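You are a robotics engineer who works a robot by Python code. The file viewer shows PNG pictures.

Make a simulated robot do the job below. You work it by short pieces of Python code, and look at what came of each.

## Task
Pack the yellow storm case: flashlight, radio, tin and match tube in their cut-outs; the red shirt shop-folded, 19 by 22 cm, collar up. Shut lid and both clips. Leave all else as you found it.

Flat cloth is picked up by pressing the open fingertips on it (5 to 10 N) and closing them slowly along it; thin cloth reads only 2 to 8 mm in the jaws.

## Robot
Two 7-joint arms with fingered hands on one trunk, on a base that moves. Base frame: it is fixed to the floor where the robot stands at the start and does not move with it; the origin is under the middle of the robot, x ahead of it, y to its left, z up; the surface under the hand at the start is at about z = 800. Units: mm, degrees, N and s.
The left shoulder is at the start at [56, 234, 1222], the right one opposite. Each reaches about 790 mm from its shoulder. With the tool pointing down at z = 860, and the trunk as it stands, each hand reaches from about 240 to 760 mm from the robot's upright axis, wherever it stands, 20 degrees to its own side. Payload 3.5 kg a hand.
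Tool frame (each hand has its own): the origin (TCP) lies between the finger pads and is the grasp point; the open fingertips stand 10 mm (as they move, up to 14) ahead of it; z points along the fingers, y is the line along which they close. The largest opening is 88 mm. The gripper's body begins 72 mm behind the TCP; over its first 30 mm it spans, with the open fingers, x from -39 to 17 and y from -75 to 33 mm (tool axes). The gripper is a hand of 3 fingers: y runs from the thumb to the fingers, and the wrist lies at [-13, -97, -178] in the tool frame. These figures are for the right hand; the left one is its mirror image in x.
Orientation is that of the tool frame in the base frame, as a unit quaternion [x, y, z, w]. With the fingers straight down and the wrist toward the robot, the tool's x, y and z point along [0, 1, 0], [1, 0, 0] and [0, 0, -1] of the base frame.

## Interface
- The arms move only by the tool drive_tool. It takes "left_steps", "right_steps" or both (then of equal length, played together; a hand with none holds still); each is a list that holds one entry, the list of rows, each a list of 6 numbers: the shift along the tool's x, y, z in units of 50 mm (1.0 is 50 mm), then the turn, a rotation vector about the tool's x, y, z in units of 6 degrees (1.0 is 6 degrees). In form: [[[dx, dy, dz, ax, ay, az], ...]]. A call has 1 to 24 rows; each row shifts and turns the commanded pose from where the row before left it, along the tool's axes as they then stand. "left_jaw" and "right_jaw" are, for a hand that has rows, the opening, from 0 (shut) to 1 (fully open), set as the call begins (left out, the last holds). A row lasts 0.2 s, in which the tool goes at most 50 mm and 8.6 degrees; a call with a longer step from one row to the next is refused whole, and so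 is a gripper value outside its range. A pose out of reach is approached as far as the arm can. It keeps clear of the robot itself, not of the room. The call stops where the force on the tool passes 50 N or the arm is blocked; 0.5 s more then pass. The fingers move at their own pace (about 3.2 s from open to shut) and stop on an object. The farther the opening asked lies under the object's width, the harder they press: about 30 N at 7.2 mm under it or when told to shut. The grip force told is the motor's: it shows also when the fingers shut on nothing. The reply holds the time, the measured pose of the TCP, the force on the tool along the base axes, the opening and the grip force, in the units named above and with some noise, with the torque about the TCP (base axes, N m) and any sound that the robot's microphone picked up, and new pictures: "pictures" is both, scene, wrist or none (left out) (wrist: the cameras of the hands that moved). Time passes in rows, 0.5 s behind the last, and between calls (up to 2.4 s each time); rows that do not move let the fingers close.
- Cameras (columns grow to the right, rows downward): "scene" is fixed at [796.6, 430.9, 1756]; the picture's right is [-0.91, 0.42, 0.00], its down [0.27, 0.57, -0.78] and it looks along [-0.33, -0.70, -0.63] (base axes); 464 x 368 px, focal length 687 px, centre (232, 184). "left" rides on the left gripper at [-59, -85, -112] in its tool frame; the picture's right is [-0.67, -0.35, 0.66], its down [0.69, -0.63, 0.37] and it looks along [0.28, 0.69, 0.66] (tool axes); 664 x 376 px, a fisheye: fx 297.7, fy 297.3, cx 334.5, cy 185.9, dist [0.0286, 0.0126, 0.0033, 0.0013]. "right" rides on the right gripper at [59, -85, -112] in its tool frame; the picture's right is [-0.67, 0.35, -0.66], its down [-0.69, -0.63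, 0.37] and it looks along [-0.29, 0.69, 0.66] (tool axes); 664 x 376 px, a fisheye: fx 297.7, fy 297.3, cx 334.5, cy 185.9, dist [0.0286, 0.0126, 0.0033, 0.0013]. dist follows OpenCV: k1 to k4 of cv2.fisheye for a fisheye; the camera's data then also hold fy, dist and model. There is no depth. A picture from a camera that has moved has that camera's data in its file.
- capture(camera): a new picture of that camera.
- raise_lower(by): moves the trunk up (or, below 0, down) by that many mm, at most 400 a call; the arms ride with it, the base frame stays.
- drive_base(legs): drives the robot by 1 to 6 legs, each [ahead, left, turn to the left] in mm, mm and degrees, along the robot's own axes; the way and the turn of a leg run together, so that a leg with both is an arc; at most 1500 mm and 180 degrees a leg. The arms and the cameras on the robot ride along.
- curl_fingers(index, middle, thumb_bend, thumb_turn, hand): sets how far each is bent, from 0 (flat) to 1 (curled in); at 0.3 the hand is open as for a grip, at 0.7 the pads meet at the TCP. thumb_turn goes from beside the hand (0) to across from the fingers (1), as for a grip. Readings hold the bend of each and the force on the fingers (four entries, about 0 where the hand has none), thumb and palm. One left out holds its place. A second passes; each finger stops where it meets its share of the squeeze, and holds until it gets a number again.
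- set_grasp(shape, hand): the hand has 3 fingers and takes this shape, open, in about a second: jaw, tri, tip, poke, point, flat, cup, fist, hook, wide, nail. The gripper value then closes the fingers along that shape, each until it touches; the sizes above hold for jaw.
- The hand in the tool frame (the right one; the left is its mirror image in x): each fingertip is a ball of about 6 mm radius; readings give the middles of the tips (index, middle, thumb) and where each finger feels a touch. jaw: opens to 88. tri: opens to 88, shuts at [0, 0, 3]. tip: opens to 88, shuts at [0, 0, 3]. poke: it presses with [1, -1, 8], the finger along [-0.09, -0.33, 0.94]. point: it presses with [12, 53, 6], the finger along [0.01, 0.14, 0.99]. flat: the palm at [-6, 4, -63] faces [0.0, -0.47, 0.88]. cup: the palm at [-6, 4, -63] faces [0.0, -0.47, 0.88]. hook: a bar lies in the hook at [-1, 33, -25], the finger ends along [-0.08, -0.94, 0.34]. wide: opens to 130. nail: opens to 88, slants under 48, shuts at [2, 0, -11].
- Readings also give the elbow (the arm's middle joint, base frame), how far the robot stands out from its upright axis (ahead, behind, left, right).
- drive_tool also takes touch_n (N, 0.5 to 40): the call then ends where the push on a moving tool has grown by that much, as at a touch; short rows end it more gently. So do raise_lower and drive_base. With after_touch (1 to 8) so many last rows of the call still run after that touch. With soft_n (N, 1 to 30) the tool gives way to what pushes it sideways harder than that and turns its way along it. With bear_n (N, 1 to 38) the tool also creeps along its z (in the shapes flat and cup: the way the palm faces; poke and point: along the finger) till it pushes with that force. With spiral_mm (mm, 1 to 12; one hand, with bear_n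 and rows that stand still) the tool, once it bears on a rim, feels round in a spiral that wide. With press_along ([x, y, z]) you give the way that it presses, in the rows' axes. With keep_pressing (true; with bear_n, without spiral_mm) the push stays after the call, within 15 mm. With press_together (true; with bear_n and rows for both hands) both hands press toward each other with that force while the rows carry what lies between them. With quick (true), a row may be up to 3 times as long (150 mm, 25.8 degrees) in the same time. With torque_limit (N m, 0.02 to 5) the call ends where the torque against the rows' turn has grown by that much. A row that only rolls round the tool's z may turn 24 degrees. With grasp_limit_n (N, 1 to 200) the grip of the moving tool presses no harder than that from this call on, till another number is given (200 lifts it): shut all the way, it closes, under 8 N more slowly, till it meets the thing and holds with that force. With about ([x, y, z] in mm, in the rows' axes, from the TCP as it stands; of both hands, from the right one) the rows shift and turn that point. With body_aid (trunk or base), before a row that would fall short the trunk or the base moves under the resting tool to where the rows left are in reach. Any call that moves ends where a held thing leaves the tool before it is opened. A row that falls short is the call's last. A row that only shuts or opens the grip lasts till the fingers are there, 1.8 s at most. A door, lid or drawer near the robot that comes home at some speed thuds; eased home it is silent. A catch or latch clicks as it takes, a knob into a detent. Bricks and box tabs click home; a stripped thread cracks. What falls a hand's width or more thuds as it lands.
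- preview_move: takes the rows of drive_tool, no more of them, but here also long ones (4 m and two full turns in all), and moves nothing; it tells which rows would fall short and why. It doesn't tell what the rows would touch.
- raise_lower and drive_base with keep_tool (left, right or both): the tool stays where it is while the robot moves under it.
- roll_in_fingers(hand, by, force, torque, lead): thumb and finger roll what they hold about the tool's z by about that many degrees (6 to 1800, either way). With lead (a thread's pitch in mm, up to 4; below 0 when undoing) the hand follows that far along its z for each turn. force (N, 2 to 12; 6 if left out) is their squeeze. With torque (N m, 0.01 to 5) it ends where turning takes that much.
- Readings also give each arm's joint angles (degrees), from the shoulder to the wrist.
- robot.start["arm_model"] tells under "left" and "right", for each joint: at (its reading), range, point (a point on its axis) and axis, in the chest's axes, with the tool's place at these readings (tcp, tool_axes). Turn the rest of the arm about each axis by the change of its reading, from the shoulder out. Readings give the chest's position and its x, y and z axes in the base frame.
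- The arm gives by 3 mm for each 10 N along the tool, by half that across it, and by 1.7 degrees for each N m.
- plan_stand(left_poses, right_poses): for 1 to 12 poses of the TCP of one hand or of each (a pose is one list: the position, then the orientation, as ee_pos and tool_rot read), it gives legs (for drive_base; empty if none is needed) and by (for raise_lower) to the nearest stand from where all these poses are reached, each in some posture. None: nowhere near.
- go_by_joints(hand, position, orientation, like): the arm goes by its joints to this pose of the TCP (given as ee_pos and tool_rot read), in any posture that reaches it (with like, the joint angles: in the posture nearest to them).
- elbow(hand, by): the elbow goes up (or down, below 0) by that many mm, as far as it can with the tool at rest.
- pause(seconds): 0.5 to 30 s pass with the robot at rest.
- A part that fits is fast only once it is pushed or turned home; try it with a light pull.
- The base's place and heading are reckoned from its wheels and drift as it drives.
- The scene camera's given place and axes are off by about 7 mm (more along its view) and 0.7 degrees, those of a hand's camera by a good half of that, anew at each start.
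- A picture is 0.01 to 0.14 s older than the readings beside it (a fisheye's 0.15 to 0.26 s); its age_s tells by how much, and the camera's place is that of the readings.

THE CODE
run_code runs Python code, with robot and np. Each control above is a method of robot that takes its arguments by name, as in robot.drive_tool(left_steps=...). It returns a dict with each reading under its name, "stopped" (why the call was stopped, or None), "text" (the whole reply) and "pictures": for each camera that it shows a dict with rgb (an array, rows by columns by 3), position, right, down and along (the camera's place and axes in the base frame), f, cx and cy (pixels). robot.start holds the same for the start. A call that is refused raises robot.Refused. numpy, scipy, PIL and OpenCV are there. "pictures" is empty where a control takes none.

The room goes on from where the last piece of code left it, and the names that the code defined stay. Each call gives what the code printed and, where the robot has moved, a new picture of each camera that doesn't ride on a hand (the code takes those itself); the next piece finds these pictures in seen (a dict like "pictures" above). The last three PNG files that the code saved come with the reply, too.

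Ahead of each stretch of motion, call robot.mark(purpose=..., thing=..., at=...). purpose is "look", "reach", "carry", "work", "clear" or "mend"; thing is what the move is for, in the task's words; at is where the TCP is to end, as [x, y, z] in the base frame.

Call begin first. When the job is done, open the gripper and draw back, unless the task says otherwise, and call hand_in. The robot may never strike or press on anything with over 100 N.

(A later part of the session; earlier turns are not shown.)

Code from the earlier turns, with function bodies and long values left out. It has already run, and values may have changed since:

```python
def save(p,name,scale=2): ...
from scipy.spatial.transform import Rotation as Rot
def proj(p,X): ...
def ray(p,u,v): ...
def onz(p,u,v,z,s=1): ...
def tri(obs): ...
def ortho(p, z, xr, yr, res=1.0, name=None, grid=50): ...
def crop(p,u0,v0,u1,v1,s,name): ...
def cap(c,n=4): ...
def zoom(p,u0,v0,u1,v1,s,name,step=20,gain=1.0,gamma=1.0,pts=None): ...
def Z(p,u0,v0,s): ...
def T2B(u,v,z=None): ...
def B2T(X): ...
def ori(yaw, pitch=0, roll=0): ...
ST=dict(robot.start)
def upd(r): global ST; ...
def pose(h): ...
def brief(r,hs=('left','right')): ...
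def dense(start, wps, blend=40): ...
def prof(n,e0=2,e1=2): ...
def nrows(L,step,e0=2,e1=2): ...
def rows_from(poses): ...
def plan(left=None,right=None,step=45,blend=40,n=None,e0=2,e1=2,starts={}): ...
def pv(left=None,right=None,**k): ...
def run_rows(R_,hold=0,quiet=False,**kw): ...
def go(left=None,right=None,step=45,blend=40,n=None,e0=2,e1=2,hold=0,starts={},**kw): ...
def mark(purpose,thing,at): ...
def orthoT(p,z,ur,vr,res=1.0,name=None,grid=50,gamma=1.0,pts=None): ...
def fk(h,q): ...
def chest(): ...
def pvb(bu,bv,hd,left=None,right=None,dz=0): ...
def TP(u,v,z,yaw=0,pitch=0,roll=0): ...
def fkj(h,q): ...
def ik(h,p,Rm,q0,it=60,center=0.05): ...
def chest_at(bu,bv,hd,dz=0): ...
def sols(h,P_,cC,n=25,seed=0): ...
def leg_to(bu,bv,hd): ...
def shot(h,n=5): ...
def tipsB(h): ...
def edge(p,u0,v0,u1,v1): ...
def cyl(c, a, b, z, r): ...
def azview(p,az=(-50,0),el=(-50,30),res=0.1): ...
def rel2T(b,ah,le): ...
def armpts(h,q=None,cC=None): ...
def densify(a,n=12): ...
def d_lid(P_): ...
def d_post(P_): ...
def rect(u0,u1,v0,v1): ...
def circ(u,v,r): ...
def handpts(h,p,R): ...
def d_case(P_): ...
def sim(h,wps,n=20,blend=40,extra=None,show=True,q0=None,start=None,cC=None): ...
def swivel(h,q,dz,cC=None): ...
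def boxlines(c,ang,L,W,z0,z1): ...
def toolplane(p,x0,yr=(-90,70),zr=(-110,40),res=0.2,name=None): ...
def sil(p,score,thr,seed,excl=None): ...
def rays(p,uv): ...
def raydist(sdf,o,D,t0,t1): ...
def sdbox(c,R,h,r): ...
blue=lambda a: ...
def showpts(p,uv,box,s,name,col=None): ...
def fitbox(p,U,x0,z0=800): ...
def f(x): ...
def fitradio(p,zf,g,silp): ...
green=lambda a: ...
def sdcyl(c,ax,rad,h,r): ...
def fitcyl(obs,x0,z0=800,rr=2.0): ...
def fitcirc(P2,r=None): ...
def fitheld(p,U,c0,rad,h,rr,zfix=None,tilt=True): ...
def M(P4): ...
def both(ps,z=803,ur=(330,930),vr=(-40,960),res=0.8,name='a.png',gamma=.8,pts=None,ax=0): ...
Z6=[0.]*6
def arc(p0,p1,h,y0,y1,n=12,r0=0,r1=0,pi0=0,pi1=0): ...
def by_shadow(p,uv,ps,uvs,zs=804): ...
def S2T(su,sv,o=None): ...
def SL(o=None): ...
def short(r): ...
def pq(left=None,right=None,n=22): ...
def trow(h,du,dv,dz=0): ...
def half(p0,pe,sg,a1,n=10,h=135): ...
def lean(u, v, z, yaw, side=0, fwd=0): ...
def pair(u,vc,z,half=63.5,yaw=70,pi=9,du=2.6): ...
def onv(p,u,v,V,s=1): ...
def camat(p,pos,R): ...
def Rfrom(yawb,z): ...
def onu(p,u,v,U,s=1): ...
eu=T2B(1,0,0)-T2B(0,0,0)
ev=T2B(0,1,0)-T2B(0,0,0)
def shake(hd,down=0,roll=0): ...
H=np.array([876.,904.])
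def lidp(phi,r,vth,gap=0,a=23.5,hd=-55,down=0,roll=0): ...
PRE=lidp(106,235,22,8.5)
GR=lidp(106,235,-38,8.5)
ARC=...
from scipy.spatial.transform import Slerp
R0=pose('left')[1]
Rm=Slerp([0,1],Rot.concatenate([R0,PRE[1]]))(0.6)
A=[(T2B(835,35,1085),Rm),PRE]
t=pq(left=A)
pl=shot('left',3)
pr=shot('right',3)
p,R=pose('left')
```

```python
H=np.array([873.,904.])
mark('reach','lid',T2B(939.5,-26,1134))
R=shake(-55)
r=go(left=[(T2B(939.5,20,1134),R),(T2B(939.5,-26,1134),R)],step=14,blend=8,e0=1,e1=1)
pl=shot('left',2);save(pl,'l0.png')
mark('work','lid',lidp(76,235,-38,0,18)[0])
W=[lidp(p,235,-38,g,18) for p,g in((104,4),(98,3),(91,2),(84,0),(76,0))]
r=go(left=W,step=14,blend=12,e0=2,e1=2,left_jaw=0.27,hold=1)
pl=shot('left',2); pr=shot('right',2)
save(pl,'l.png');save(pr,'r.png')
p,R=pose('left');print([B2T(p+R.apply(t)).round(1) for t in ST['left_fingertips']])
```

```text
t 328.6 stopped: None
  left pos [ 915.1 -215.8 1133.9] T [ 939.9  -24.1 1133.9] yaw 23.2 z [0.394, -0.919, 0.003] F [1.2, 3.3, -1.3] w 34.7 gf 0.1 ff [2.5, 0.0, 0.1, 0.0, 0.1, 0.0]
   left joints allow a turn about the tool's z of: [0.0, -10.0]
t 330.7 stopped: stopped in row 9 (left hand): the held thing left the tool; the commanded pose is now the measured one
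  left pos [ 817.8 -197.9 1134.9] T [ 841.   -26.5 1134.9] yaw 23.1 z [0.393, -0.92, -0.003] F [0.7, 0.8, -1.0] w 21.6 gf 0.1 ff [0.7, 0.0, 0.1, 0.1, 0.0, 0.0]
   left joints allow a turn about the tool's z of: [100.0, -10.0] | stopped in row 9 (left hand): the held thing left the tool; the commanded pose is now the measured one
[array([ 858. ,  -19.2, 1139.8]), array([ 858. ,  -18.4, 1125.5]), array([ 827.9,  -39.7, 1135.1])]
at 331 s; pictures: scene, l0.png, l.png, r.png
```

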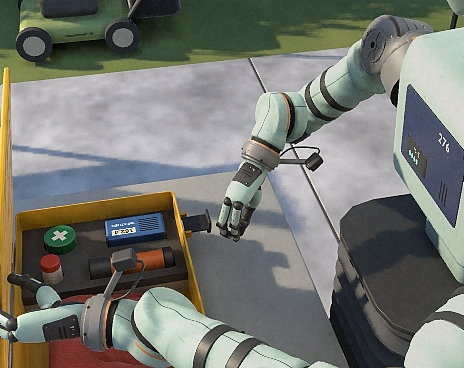

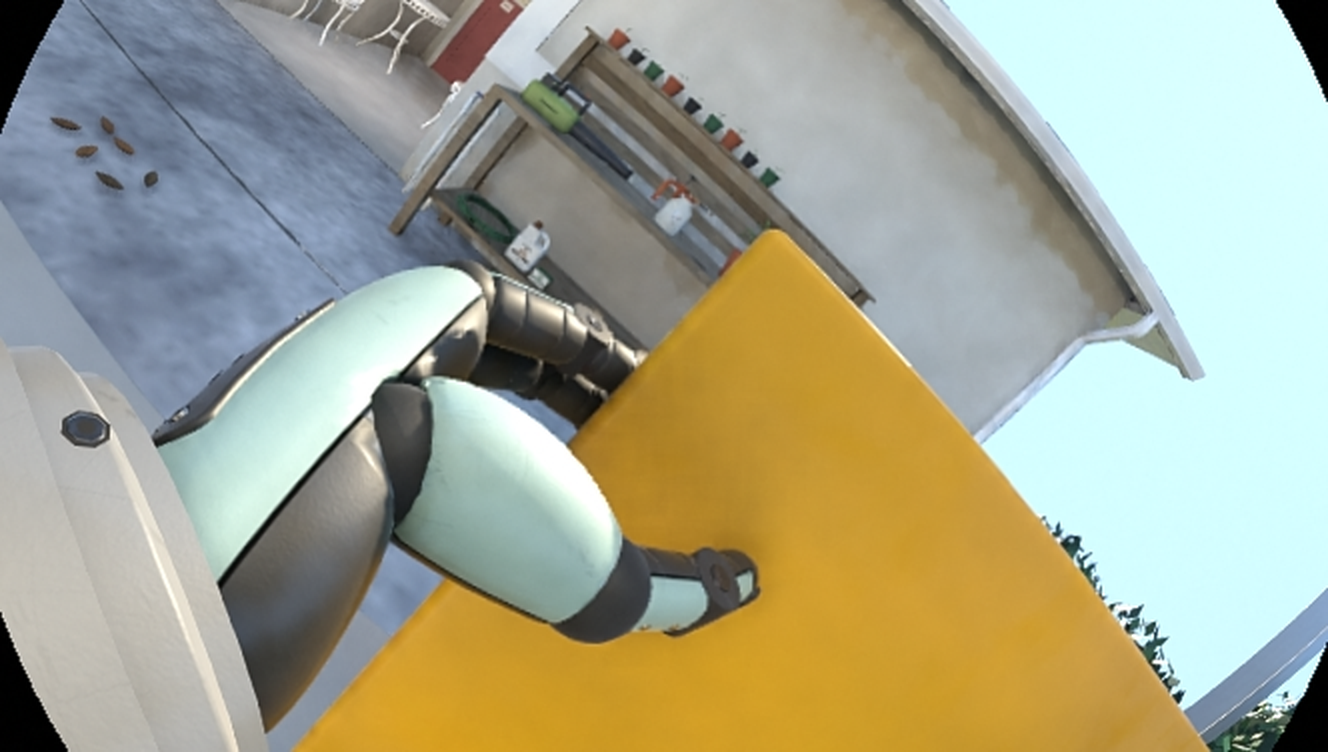

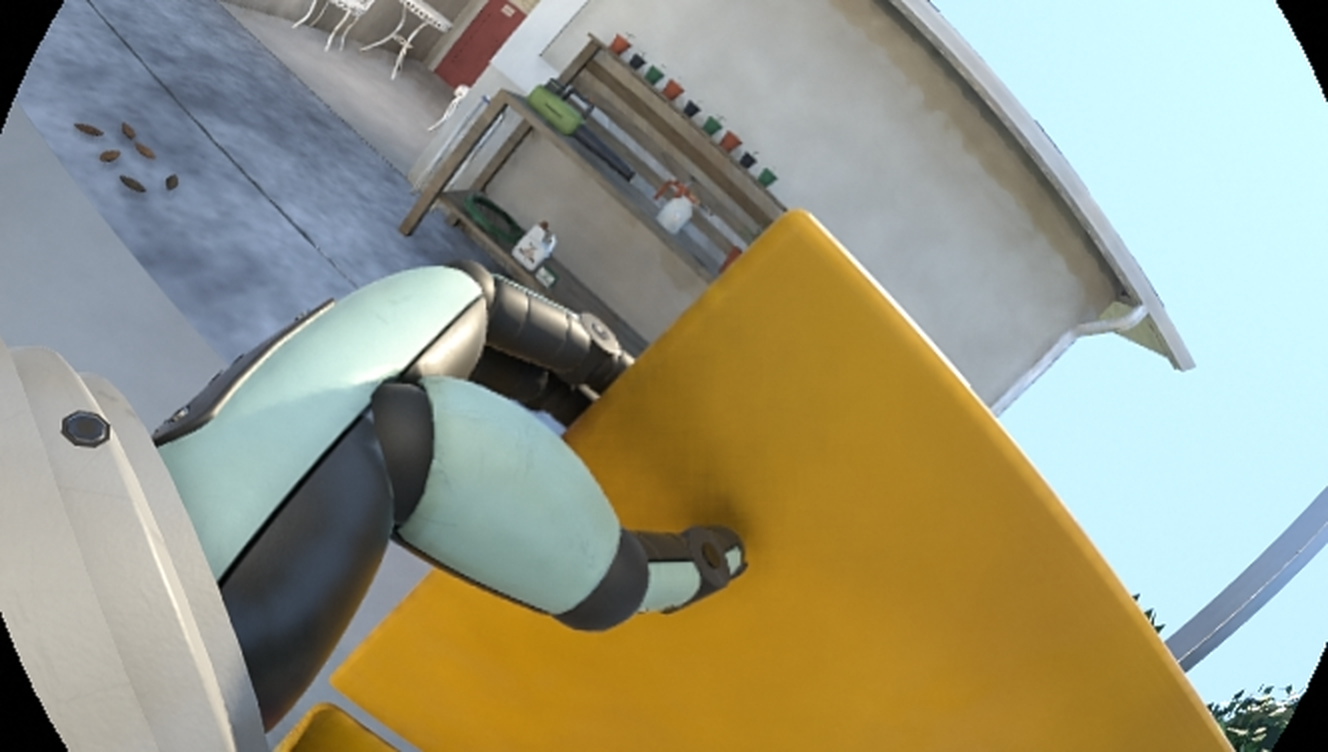

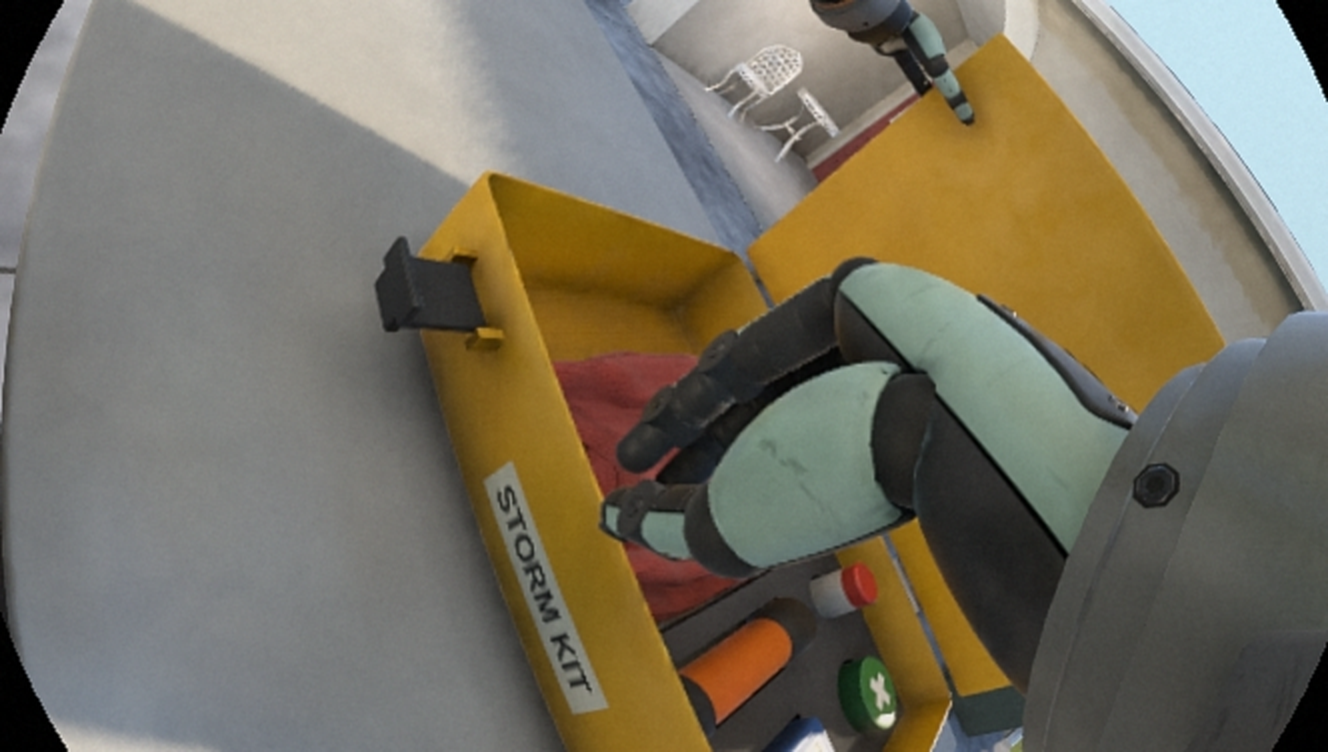

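```python
W=[lidp(p,r_,-36,2,18,-55,d,ro) for p,r_,d,ro in((74,236,0,6),(66,238,1,14),(58,240,2,22),(50,243,3,29),(42,246,4,35))]
W2=[lidp(p,r_,-34,0,23,-55,d,ro) for p,r_,d,ro in((32,250,5,40),(22,255,6,44),(12,260,7,45),(3,264,8,45))]
t=pq(left=W+W2,n=24);print(t);sim('left',W+W2,8,blend=10)
if 'every row' in t:
    mark('work','lid',W[-1][0])
    r=go(left=W,step=16,blend=12,e0=1,e1=2,hold=1)
pl=shot('left',2); pr=shot('right',2)
save(pl,'l.png');save(pr,'r.png')
p,R=pose('left');print([B2T(p+R.apply(t)).round(1) for t in ST['left_fingertips']],ST.get('left_touch'))
```

```text
every row is in reach
[ 841.  -26. 1135.] [ 76.  51. -76.  86. 148.  40.  10.] e0 elb [ 460.  262. 1181.] arm-lid 235 post 974 | hand-lid 61 case 193
[ 805.  -24. 1128.] [ 72.  55. -76.  95. 137.  48.   6.] e0 elb [ 446.  281. 1170.] arm-lid 264 post 995 | hand-lid 95 case 177
[ 774.  -24. 1119.] [ 68.  57. -76. 101. 127.  53.   1.] e0 elb [ 434.  294. 1159.] arm-lid 288 post 1012 | hand-lid 125 case 162
[ 744.  -25. 1106.] [ 64.  58. -76. 106. 117.  58.  -4.] e0 elb [ 421.  304. 1145.] arm-lid 309 post 1029 | hand-lid 154 case 143
[ 710.  -26. 1084.] [ 58.  59. -76. 109. 106.  62.  -9.] e0 elb [ 406.  313. 1127.] arm-lid 332 post 1049 | hand-lid 184 case 118
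[ 678.  -24. 1053.] [ 52.  59. -76. 111.  95.  64. -12.] e0 elb [ 388.  321. 1104.] arm-lid 351 post 1071 | hand-lid 211 case 89
[ 651.  -24. 1015.] [ 46.  57. -76. 109.  84.  66. -13.] e0 elb [ 371.  322. 1078.] arm-lid 366 post 1088 | hand-lid 230 case 60
[632. -24. 973.] [ 40.  54. -77. 105.  76.  67. -12.] e0 elb [ 356.  316. 1053.] arm-lid 378 post 1099 | hand-lid 238 case 31
[622. -24. 928.] [ 36.  50. -77.  99.  69.  68.  -9.] e0 elb [ 345.  305. 1029.] arm-lid 387 post 1106 | hand-lid 236 case 0
t 334.9 stopped: None
  left pos [ 676.6 -167.1 1072.5] T [ 696.5  -25.2 1072.5] yaw 20.6 z [0.396, -0.915, -0.071] F [-0.8, 0.9, -2.9] w 22.4 gf 0.2 ff [0.1, 0.1, 0.0, 0.0, 2.0, 0.0]
   left joints allow a turn about the tool's z of: [250.0, -60.0]
[array([ 707.7,  -21.8, 1085.7]), array([ 715.3,  -16.1, 1075.2]), array([ 685.6,  -36. , 1062. ])] [None, None, [-1.9, -15.0, 5.1]]
at 335 s; pictures: scene, l.png, r.png
```

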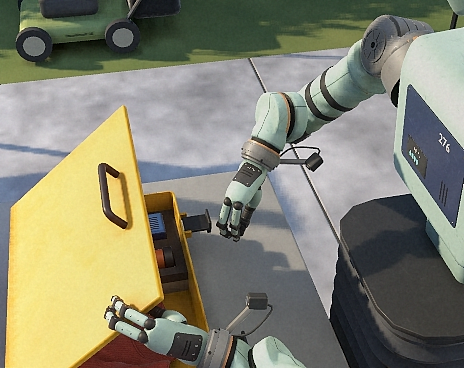

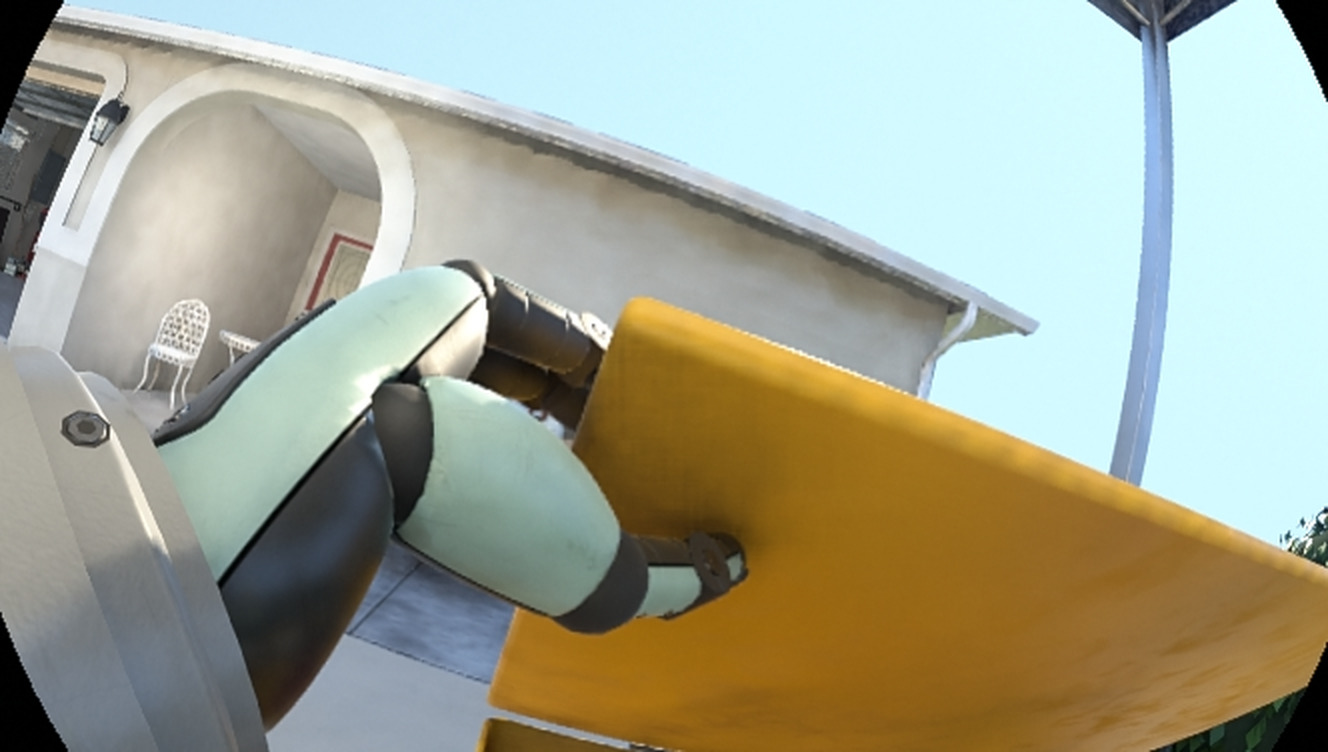

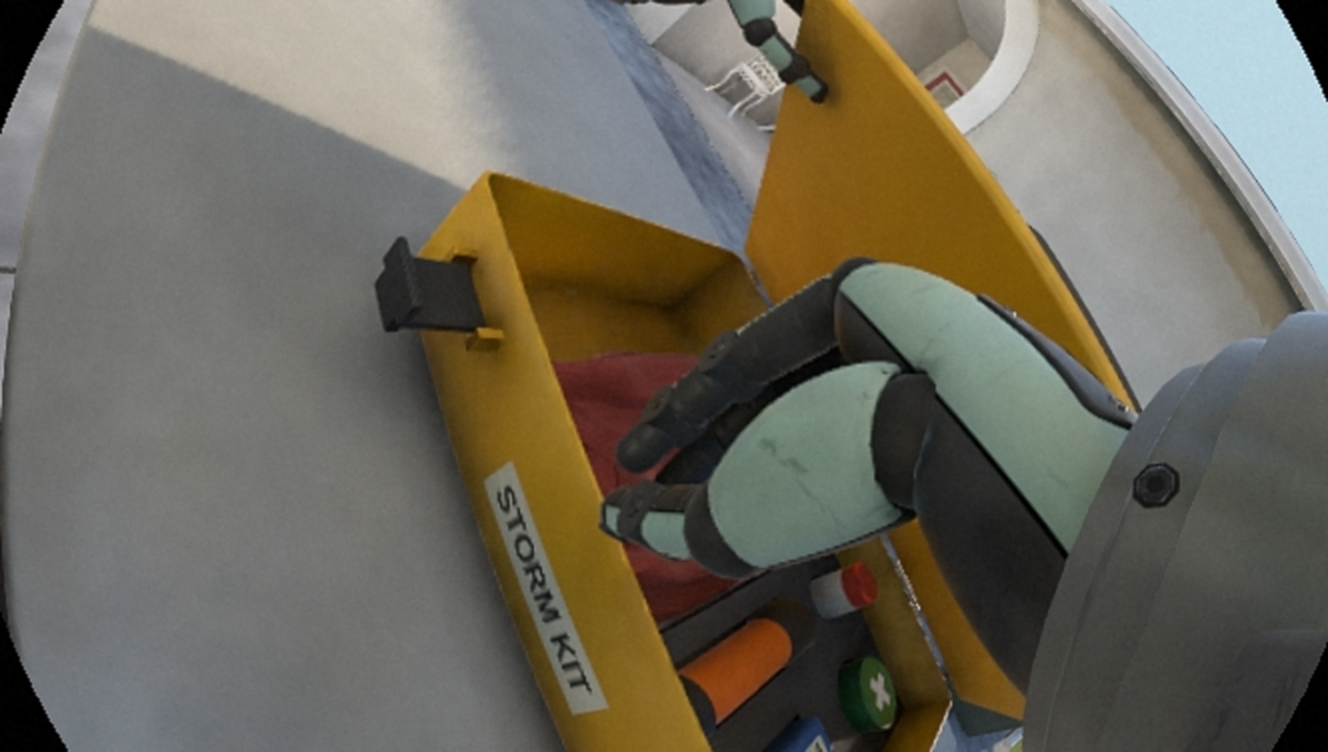

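```python
W2=[lidp(p,r_,-31,0,24,-55,d,ro) for p,r_,d,ro in((33,248,4,39),(24,251,4,43),(16,253,4,45),(8,255,4,45))]
mark('work','lid',W2[-1][0])
r=go(left=W2,step=16,blend=12,e0=2,e1=3,hold=1,left_jaw=0.42)
pl=shot('left',2); pr=shot('right',4);ps=cap('scene',4)
save(pl,'l.png');save(pr,'r.png');zoom(ps,60,170,280,368,5,'s.png',gamma=1)
p,R=pose('left');print([B2T(p+R.apply(t)).round(1) for t in ST['left_fingertips']],ST.get('left_touch'))
```

```text
t 337.5 stopped: None
  left pos [ 616.2 -150.3  949.3] T [633.9 -21.1 949.3] yaw 19.0 z [0.388, -0.919, -0.068] F [0.3, 0.0, -2.3] w 37.0 gf 0.0 ff [0.0, 0.0, 0.0, 0.0, 1.6, 0.0]
   left joints allow a turn about the tool's z of: [360.0, -100.0]
[array([646.5, -16.9, 969.9]), array([655.9, -10.2, 960.4]), array([621. , -33. , 931.8])] [None, None, [-2.9, -20.4, 3.0]]
at 338 s; pictures: scene, l.png, r.png, s.png
```

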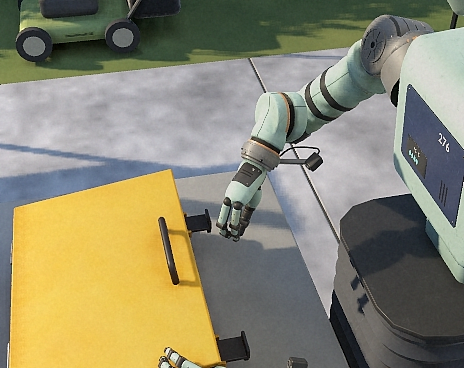

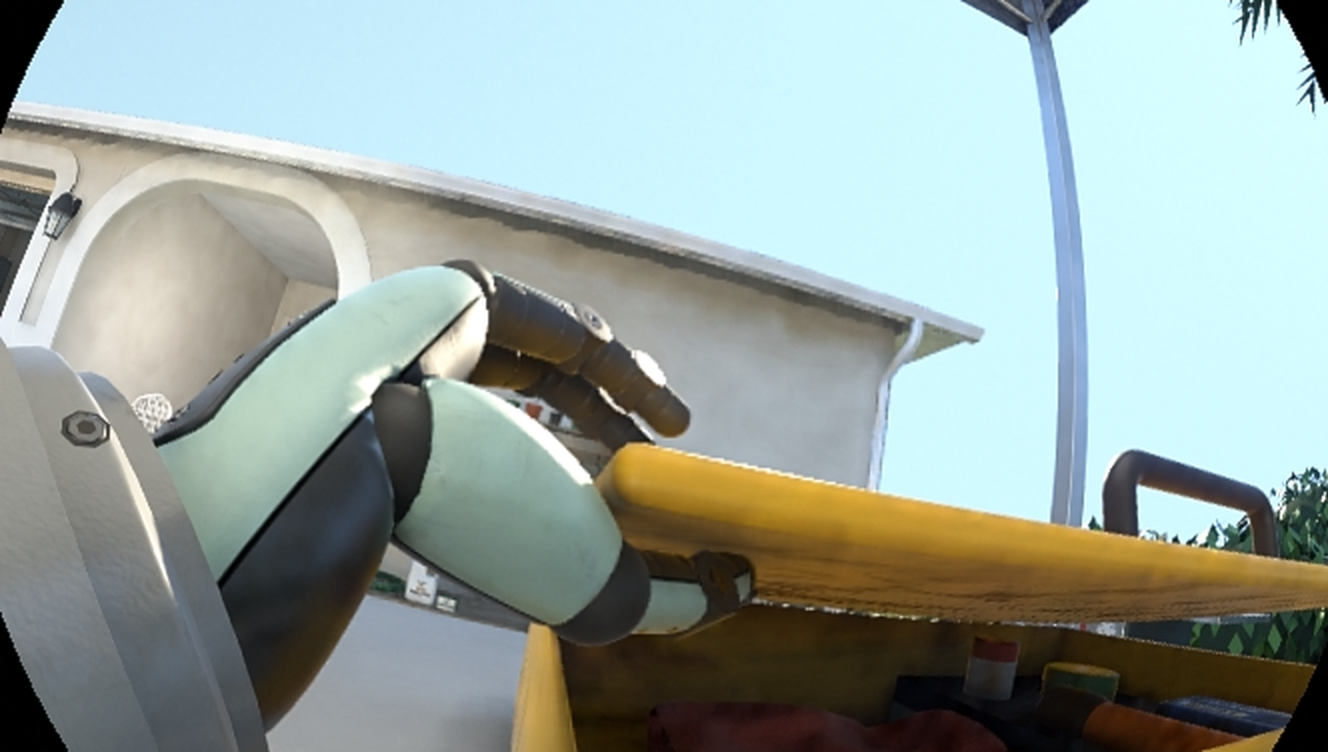

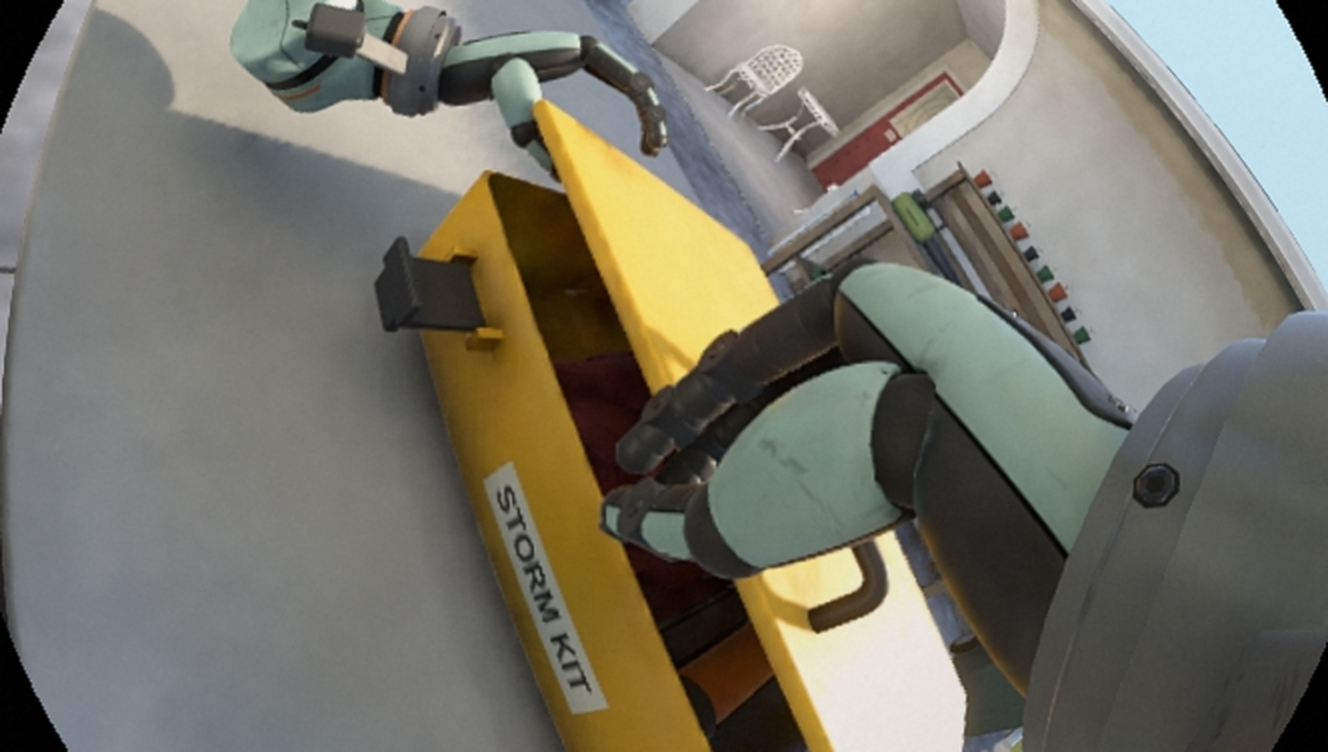

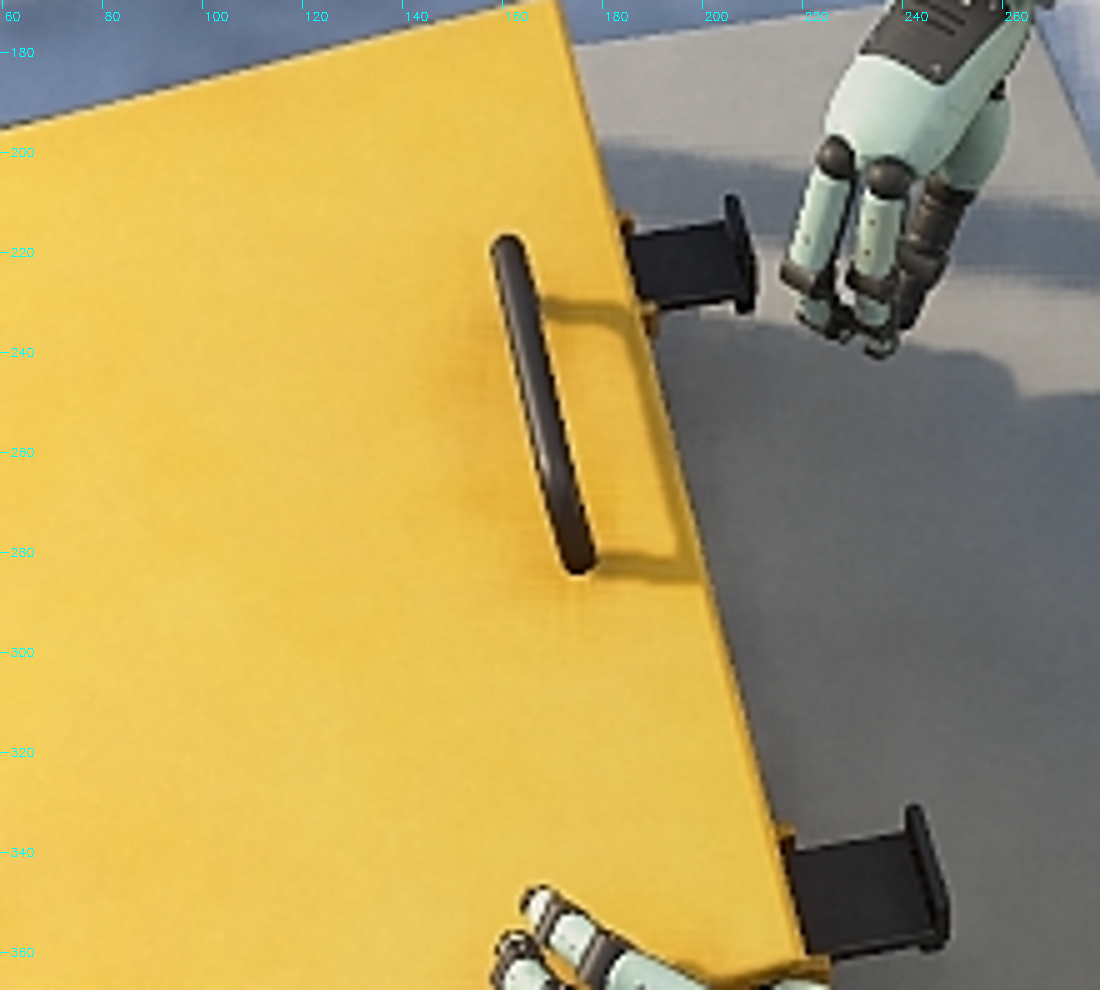

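```python
zoom(pr,385,255,465,335,10,'a.png',gamma=.8);zoom(pl,535,210,655,295,9,'b.png',gamma=.8)
X,e=tri([(pr,874,598,2),(pl,1256,500,2)]);print('R bend',B2T(X).round(1),e)
X2,e=tri([(pr,874,598,2),(pl,1256,500,2),(ps,161.2,220)]);print('R bend',B2T(X2).round(1),e)
U=B2T(X)[0]
print('left cam',[onu(pl,*a,U,2).round(1).tolist() for a in [(1125,467),(1160,473),(1220,490),(1256,500),(1120,530),(1265,550)]])
print('right cam',[onu(pr,*a,U,2).round(1).tolist() for a in [(866,550),(875,580),(874,598),(816,620)]])
X,e=tri([(pr,541,101,2),(pl,632,445,2)]);print('lid FL top corner',B2T(X).round(1),e)
X,e=tri([(pr,488,172,2),(pl,538,625,2)]);print('rim',B2T(X).round(1),e)
```

```text
R bend [ 619.9 -283.5  977. ] [0.8, 0.8]
R bend [ 616.4 -281.5  977.4] [2.1, 2.4, 2.4]
left cam [[619.9, -173.4, 976.0], [619.9, -196.9, 977.1], [619.9, -246.7, 976.6], [619.9, -284.5, 976.4], [619.9, -172.4, 954.0], [619.9, -296.6, 954.4]]
right cam [[619.9, -263.0, 983.4], [619.9, -276.1, 981.5], [619.9, -283.1, 977.9], [619.9, -283.6, 948.8]]
lid FL top corner [578.4   1.9 949.7] [1.8, 1.8]
rim [583.    4.4 906.8] [11.0, 11.0]
at 338 s; pictures: a.png, b.png
```

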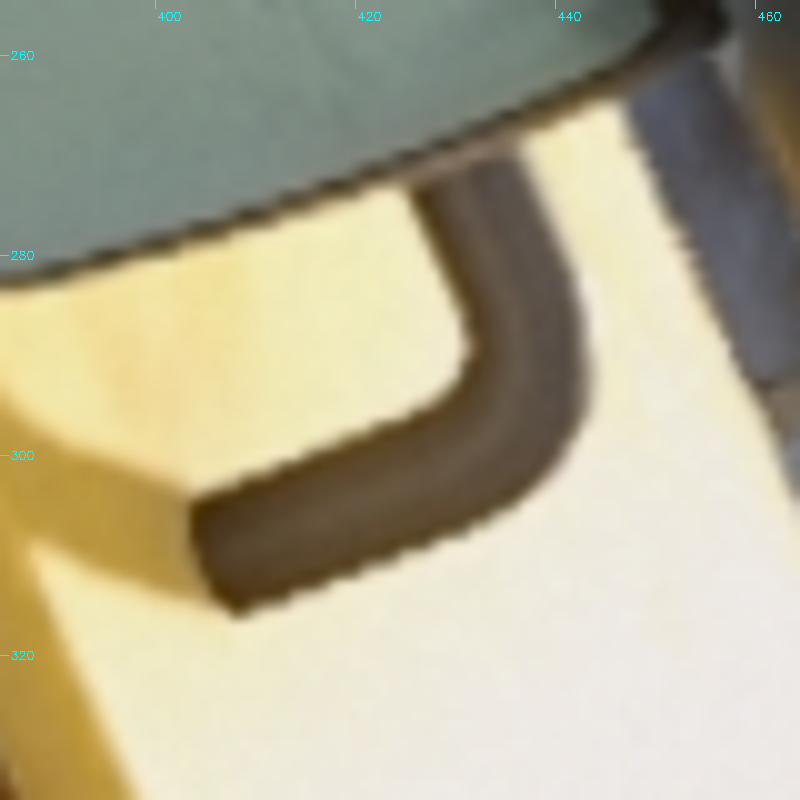

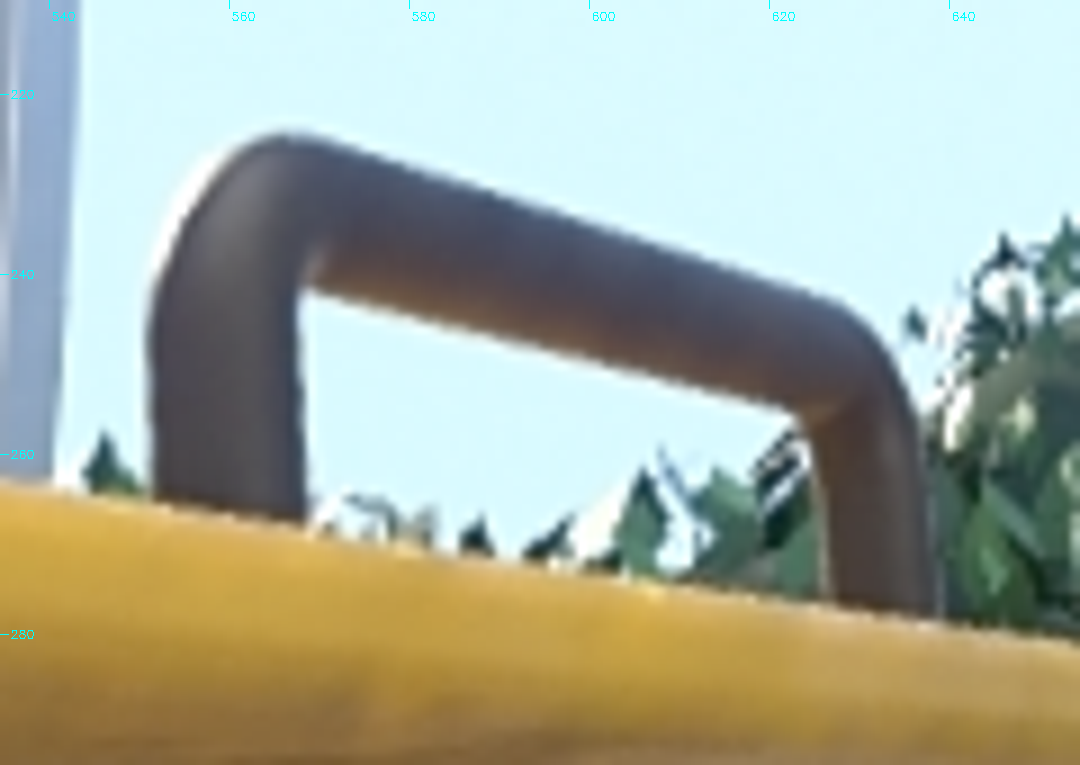

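```python
WR=[TP(535,-222,1012,28,8),TP(612,-238,1018,3,0),TP(619,-238,1000,0,0),TP(619,-238,973,0,0)]
t=pq(right=WR+[TP(611,-238,935,0,0)]);print(t)
if 'every row' in t:
    mark('reach','lid (handle)',T2B(619,-238,973))
    r=go(right=WR,step=18,blend=15,e0=1,e1=2,hold=1,right_jaw=0.45)
pl=shot('left',2); pr=shot('right',2)
zoom(pl,500,120,664,300,6,'b.png',gamma=.8);save(pr,'r.png')
```

```text
every row is in reach
t 341.5 stopped: None
  right pos [ 557.8 -359.   972.9] T [ 619.4 -237.3  972.9] yaw -12.0 z [0.0, 0.0, -1.0] F [0.6, -1.3, 1.6] w 37.0 gf 0.1 ff [0.0, 0.0, 0.0, 0.1, 0.0, 0.0]
   right joints allow a turn about the tool's z of: [20.0, -160.0]
at 341 s; pictures: scene, b.png, r.png
```

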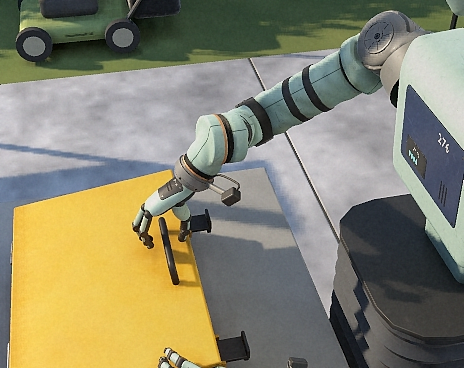

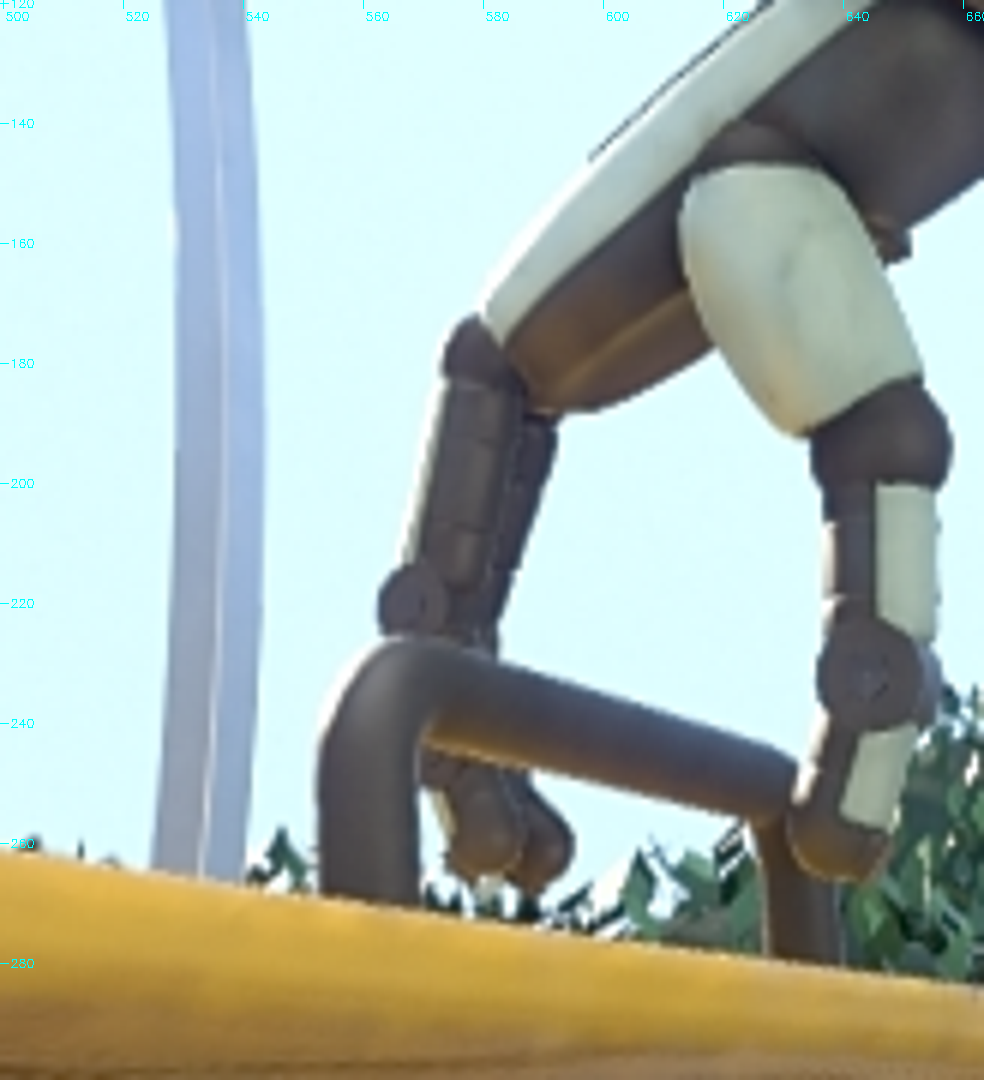

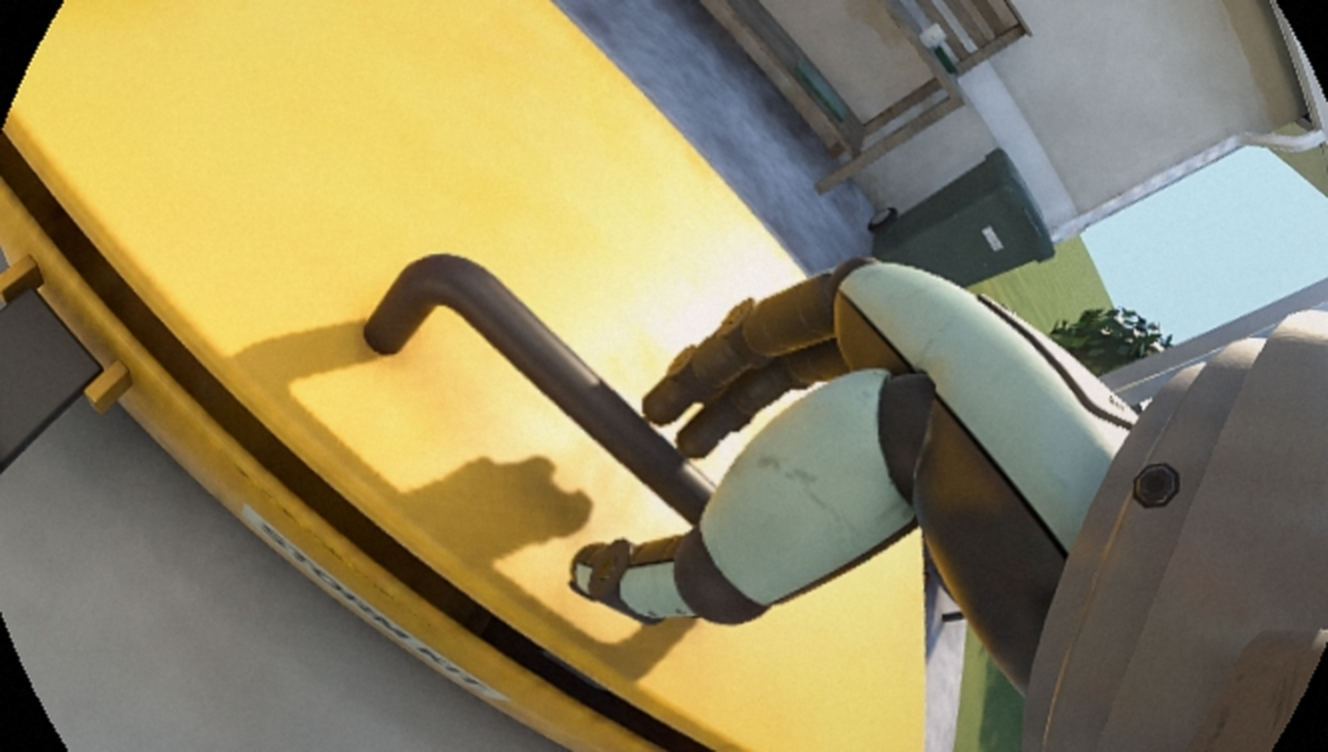

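```python
ps=cap('scene',1); save(ps,'s0.png')
pr=cap('right',1); save(pr,'r0.png')
pl=cap('left',1); save(pl,'l0.png')
```

```text
at 341 s; pictures: s0.png, r0.png, l0.png
```

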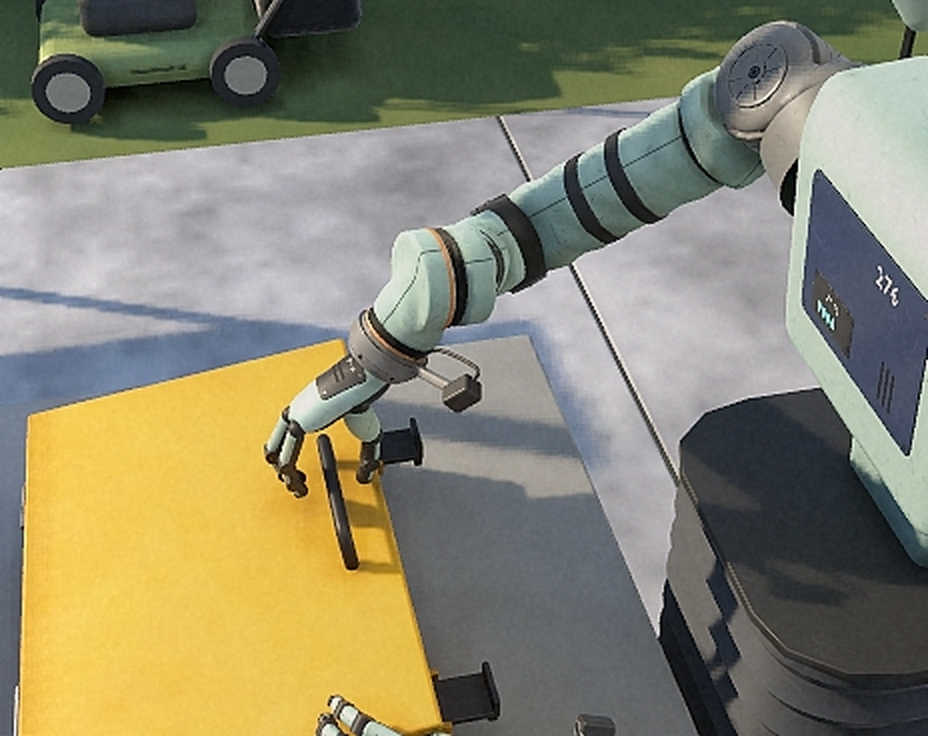

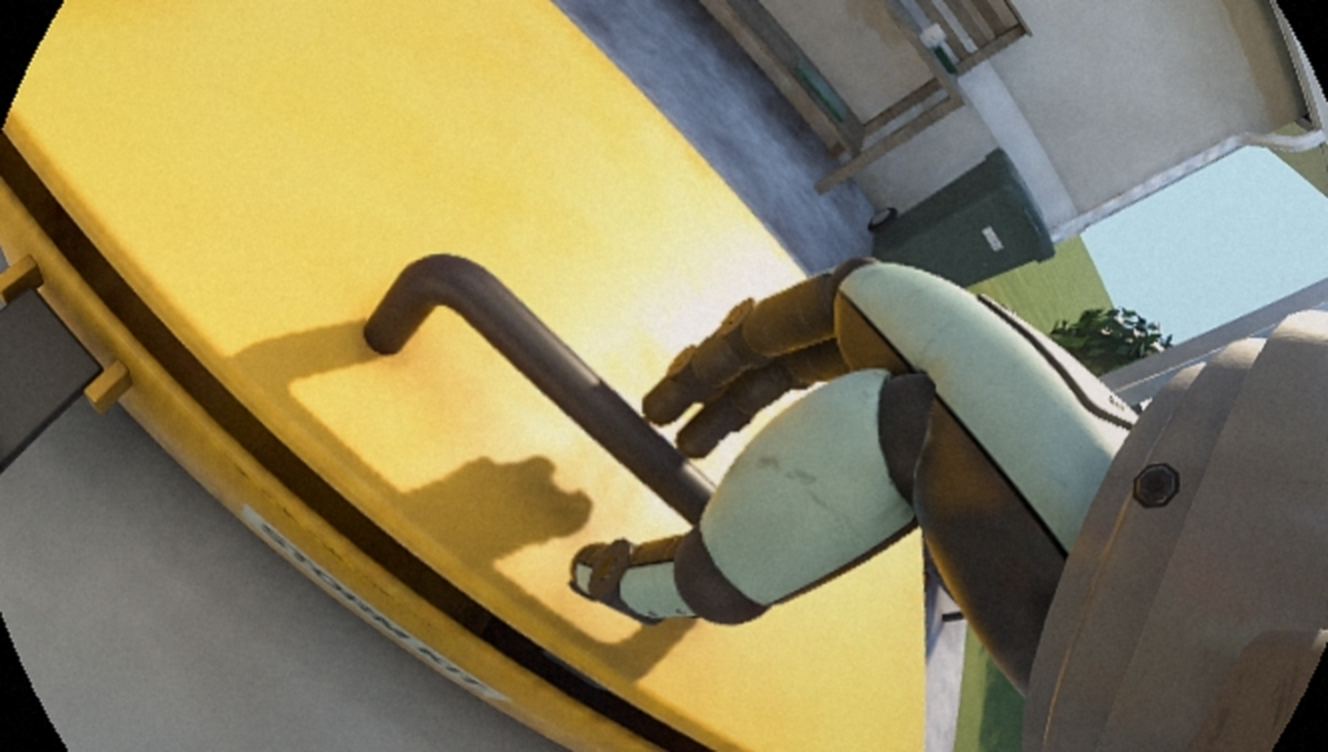

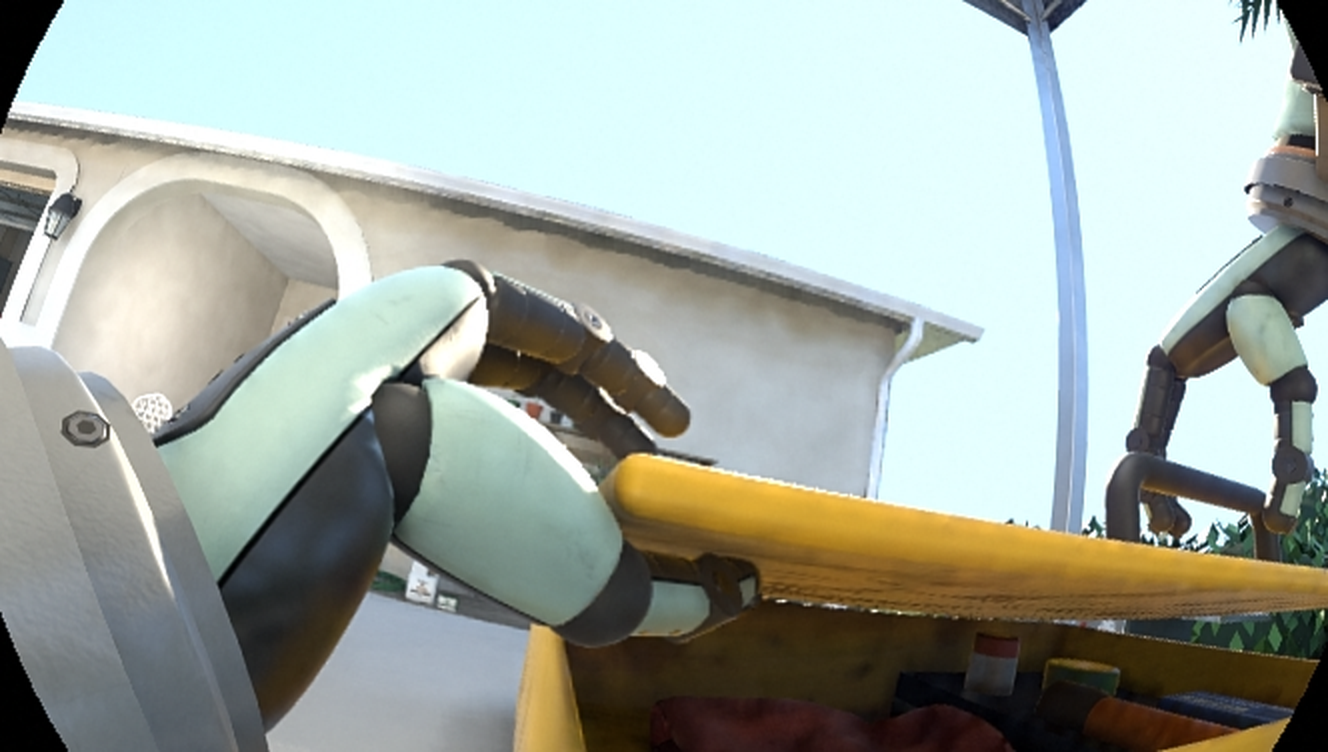

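```python
mark('reach','lid handle',pose('right')[0])
r=run_rows({'right':[Z6]},right_jaw=0.0,grasp_limit_n=25)
print(r['text'])
pr=shot('right',2); pl=shot('left',2)
zoom(pl,450,120,664,376,4,'l0.png')
save(pr,'r0.png')
```

```text
t 343.8 stopped: None
  right pos [ 556.9 -358.4  972. ] T [ 618.4 -236.9  972. ] yaw -12.0 z [0.0, 0.0, -1.0] F [-3.0, 0.4, 1.9] w 0.0 gf 24.8 ff [18.1, 5.7, 0.0, 0.1, 24.9, 0.0]
   right joints allow a turn about the tool's z of: [20.0, -160.0]
t: 343.8
left_ee_pos: [616.1, -149.7, 949.9]
left_tool_rot: [0.605, 0.409, -0.131, 0.67]
left_wrist_force: [0.2, 0.4, -1.8]
left_mean force: [-0.07, 0.38, -2.69]
left_wrist_torque: [-0.01, -0.01, -0.25]
left_grip_width: 37.5
left_gripper_force: 0.0
left_shape: jaw
left_bend: [0.54, 0.53, 0.53, 1.0]
left_finger forces: [0.0, 0.0, 0.2, 0.0, 0.4, 0.0]
left_fingertips: [[-5.8, 23.7, 2.3], [9.1, 25.2, 2.8], [-1.6, -23.4, 1.4]]
left_touch: [-, -, [-4.7, -19.3, 1.6]]
left_joint angles: [41.8, 51.5, -81.7, 99.0, 69.2, 75.2, -8.3]
left_elbow: [417.0, 223.0, 1047.0]
right_ee_pos: [556.9, -358.4, 972.0]
right_tool_rot: [0.777, 0.629, 0.0, 0.0]
right_wrist_force: [-3.0, 0.4, 1.9]
right_mean force: [-0.07, -0.51, 1.81]
right_wrist_torque: [0.12, -0.05, 0.17]
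right_grip_width: 0.0
right_gripper_force: 24.8
right_shape: jaw
right_bend: [0.71, 0.72, 0.7, 1.0]
right_finger forces: [18.1, 5.7, 0.0, 0.1, 24.9, 0.0]
right_fingertips: [[4.2, 4.3, 2.4], [-9.2, 1.6, 1.5], [-1.1, -1.8, 0.5]]
right_touch: [[4.3, 4.7, -3.4], [-7.7, 3.5, -3.1], [0.3, -2.0, -5.7]]
right_joint angles: [44.8, 30.4, -35.6, 118.9, 69.5, -130.1, 102.8]
right_elbow: [301.0, -552.0, 1017.0]
right joints allow a turn about the tool's z of: [20.0, -160.0]
trunk travel left (down, up): [-279.0, 176.0]
robot x, y, heading: [117.0, -160.3, -11.9]
stands out: [520.0, 260.0, 500.0, 420.0]
chest position: [115.1, -158.5, 1203.0]
chest axes: [[0.9753, -0.2036, -0.0855], [0.2043, 0.9789, -0.0007], [0.0838, -0.0167, 0.9963]]
at 344 s; pictures: scene, l0.png, r0.png
```

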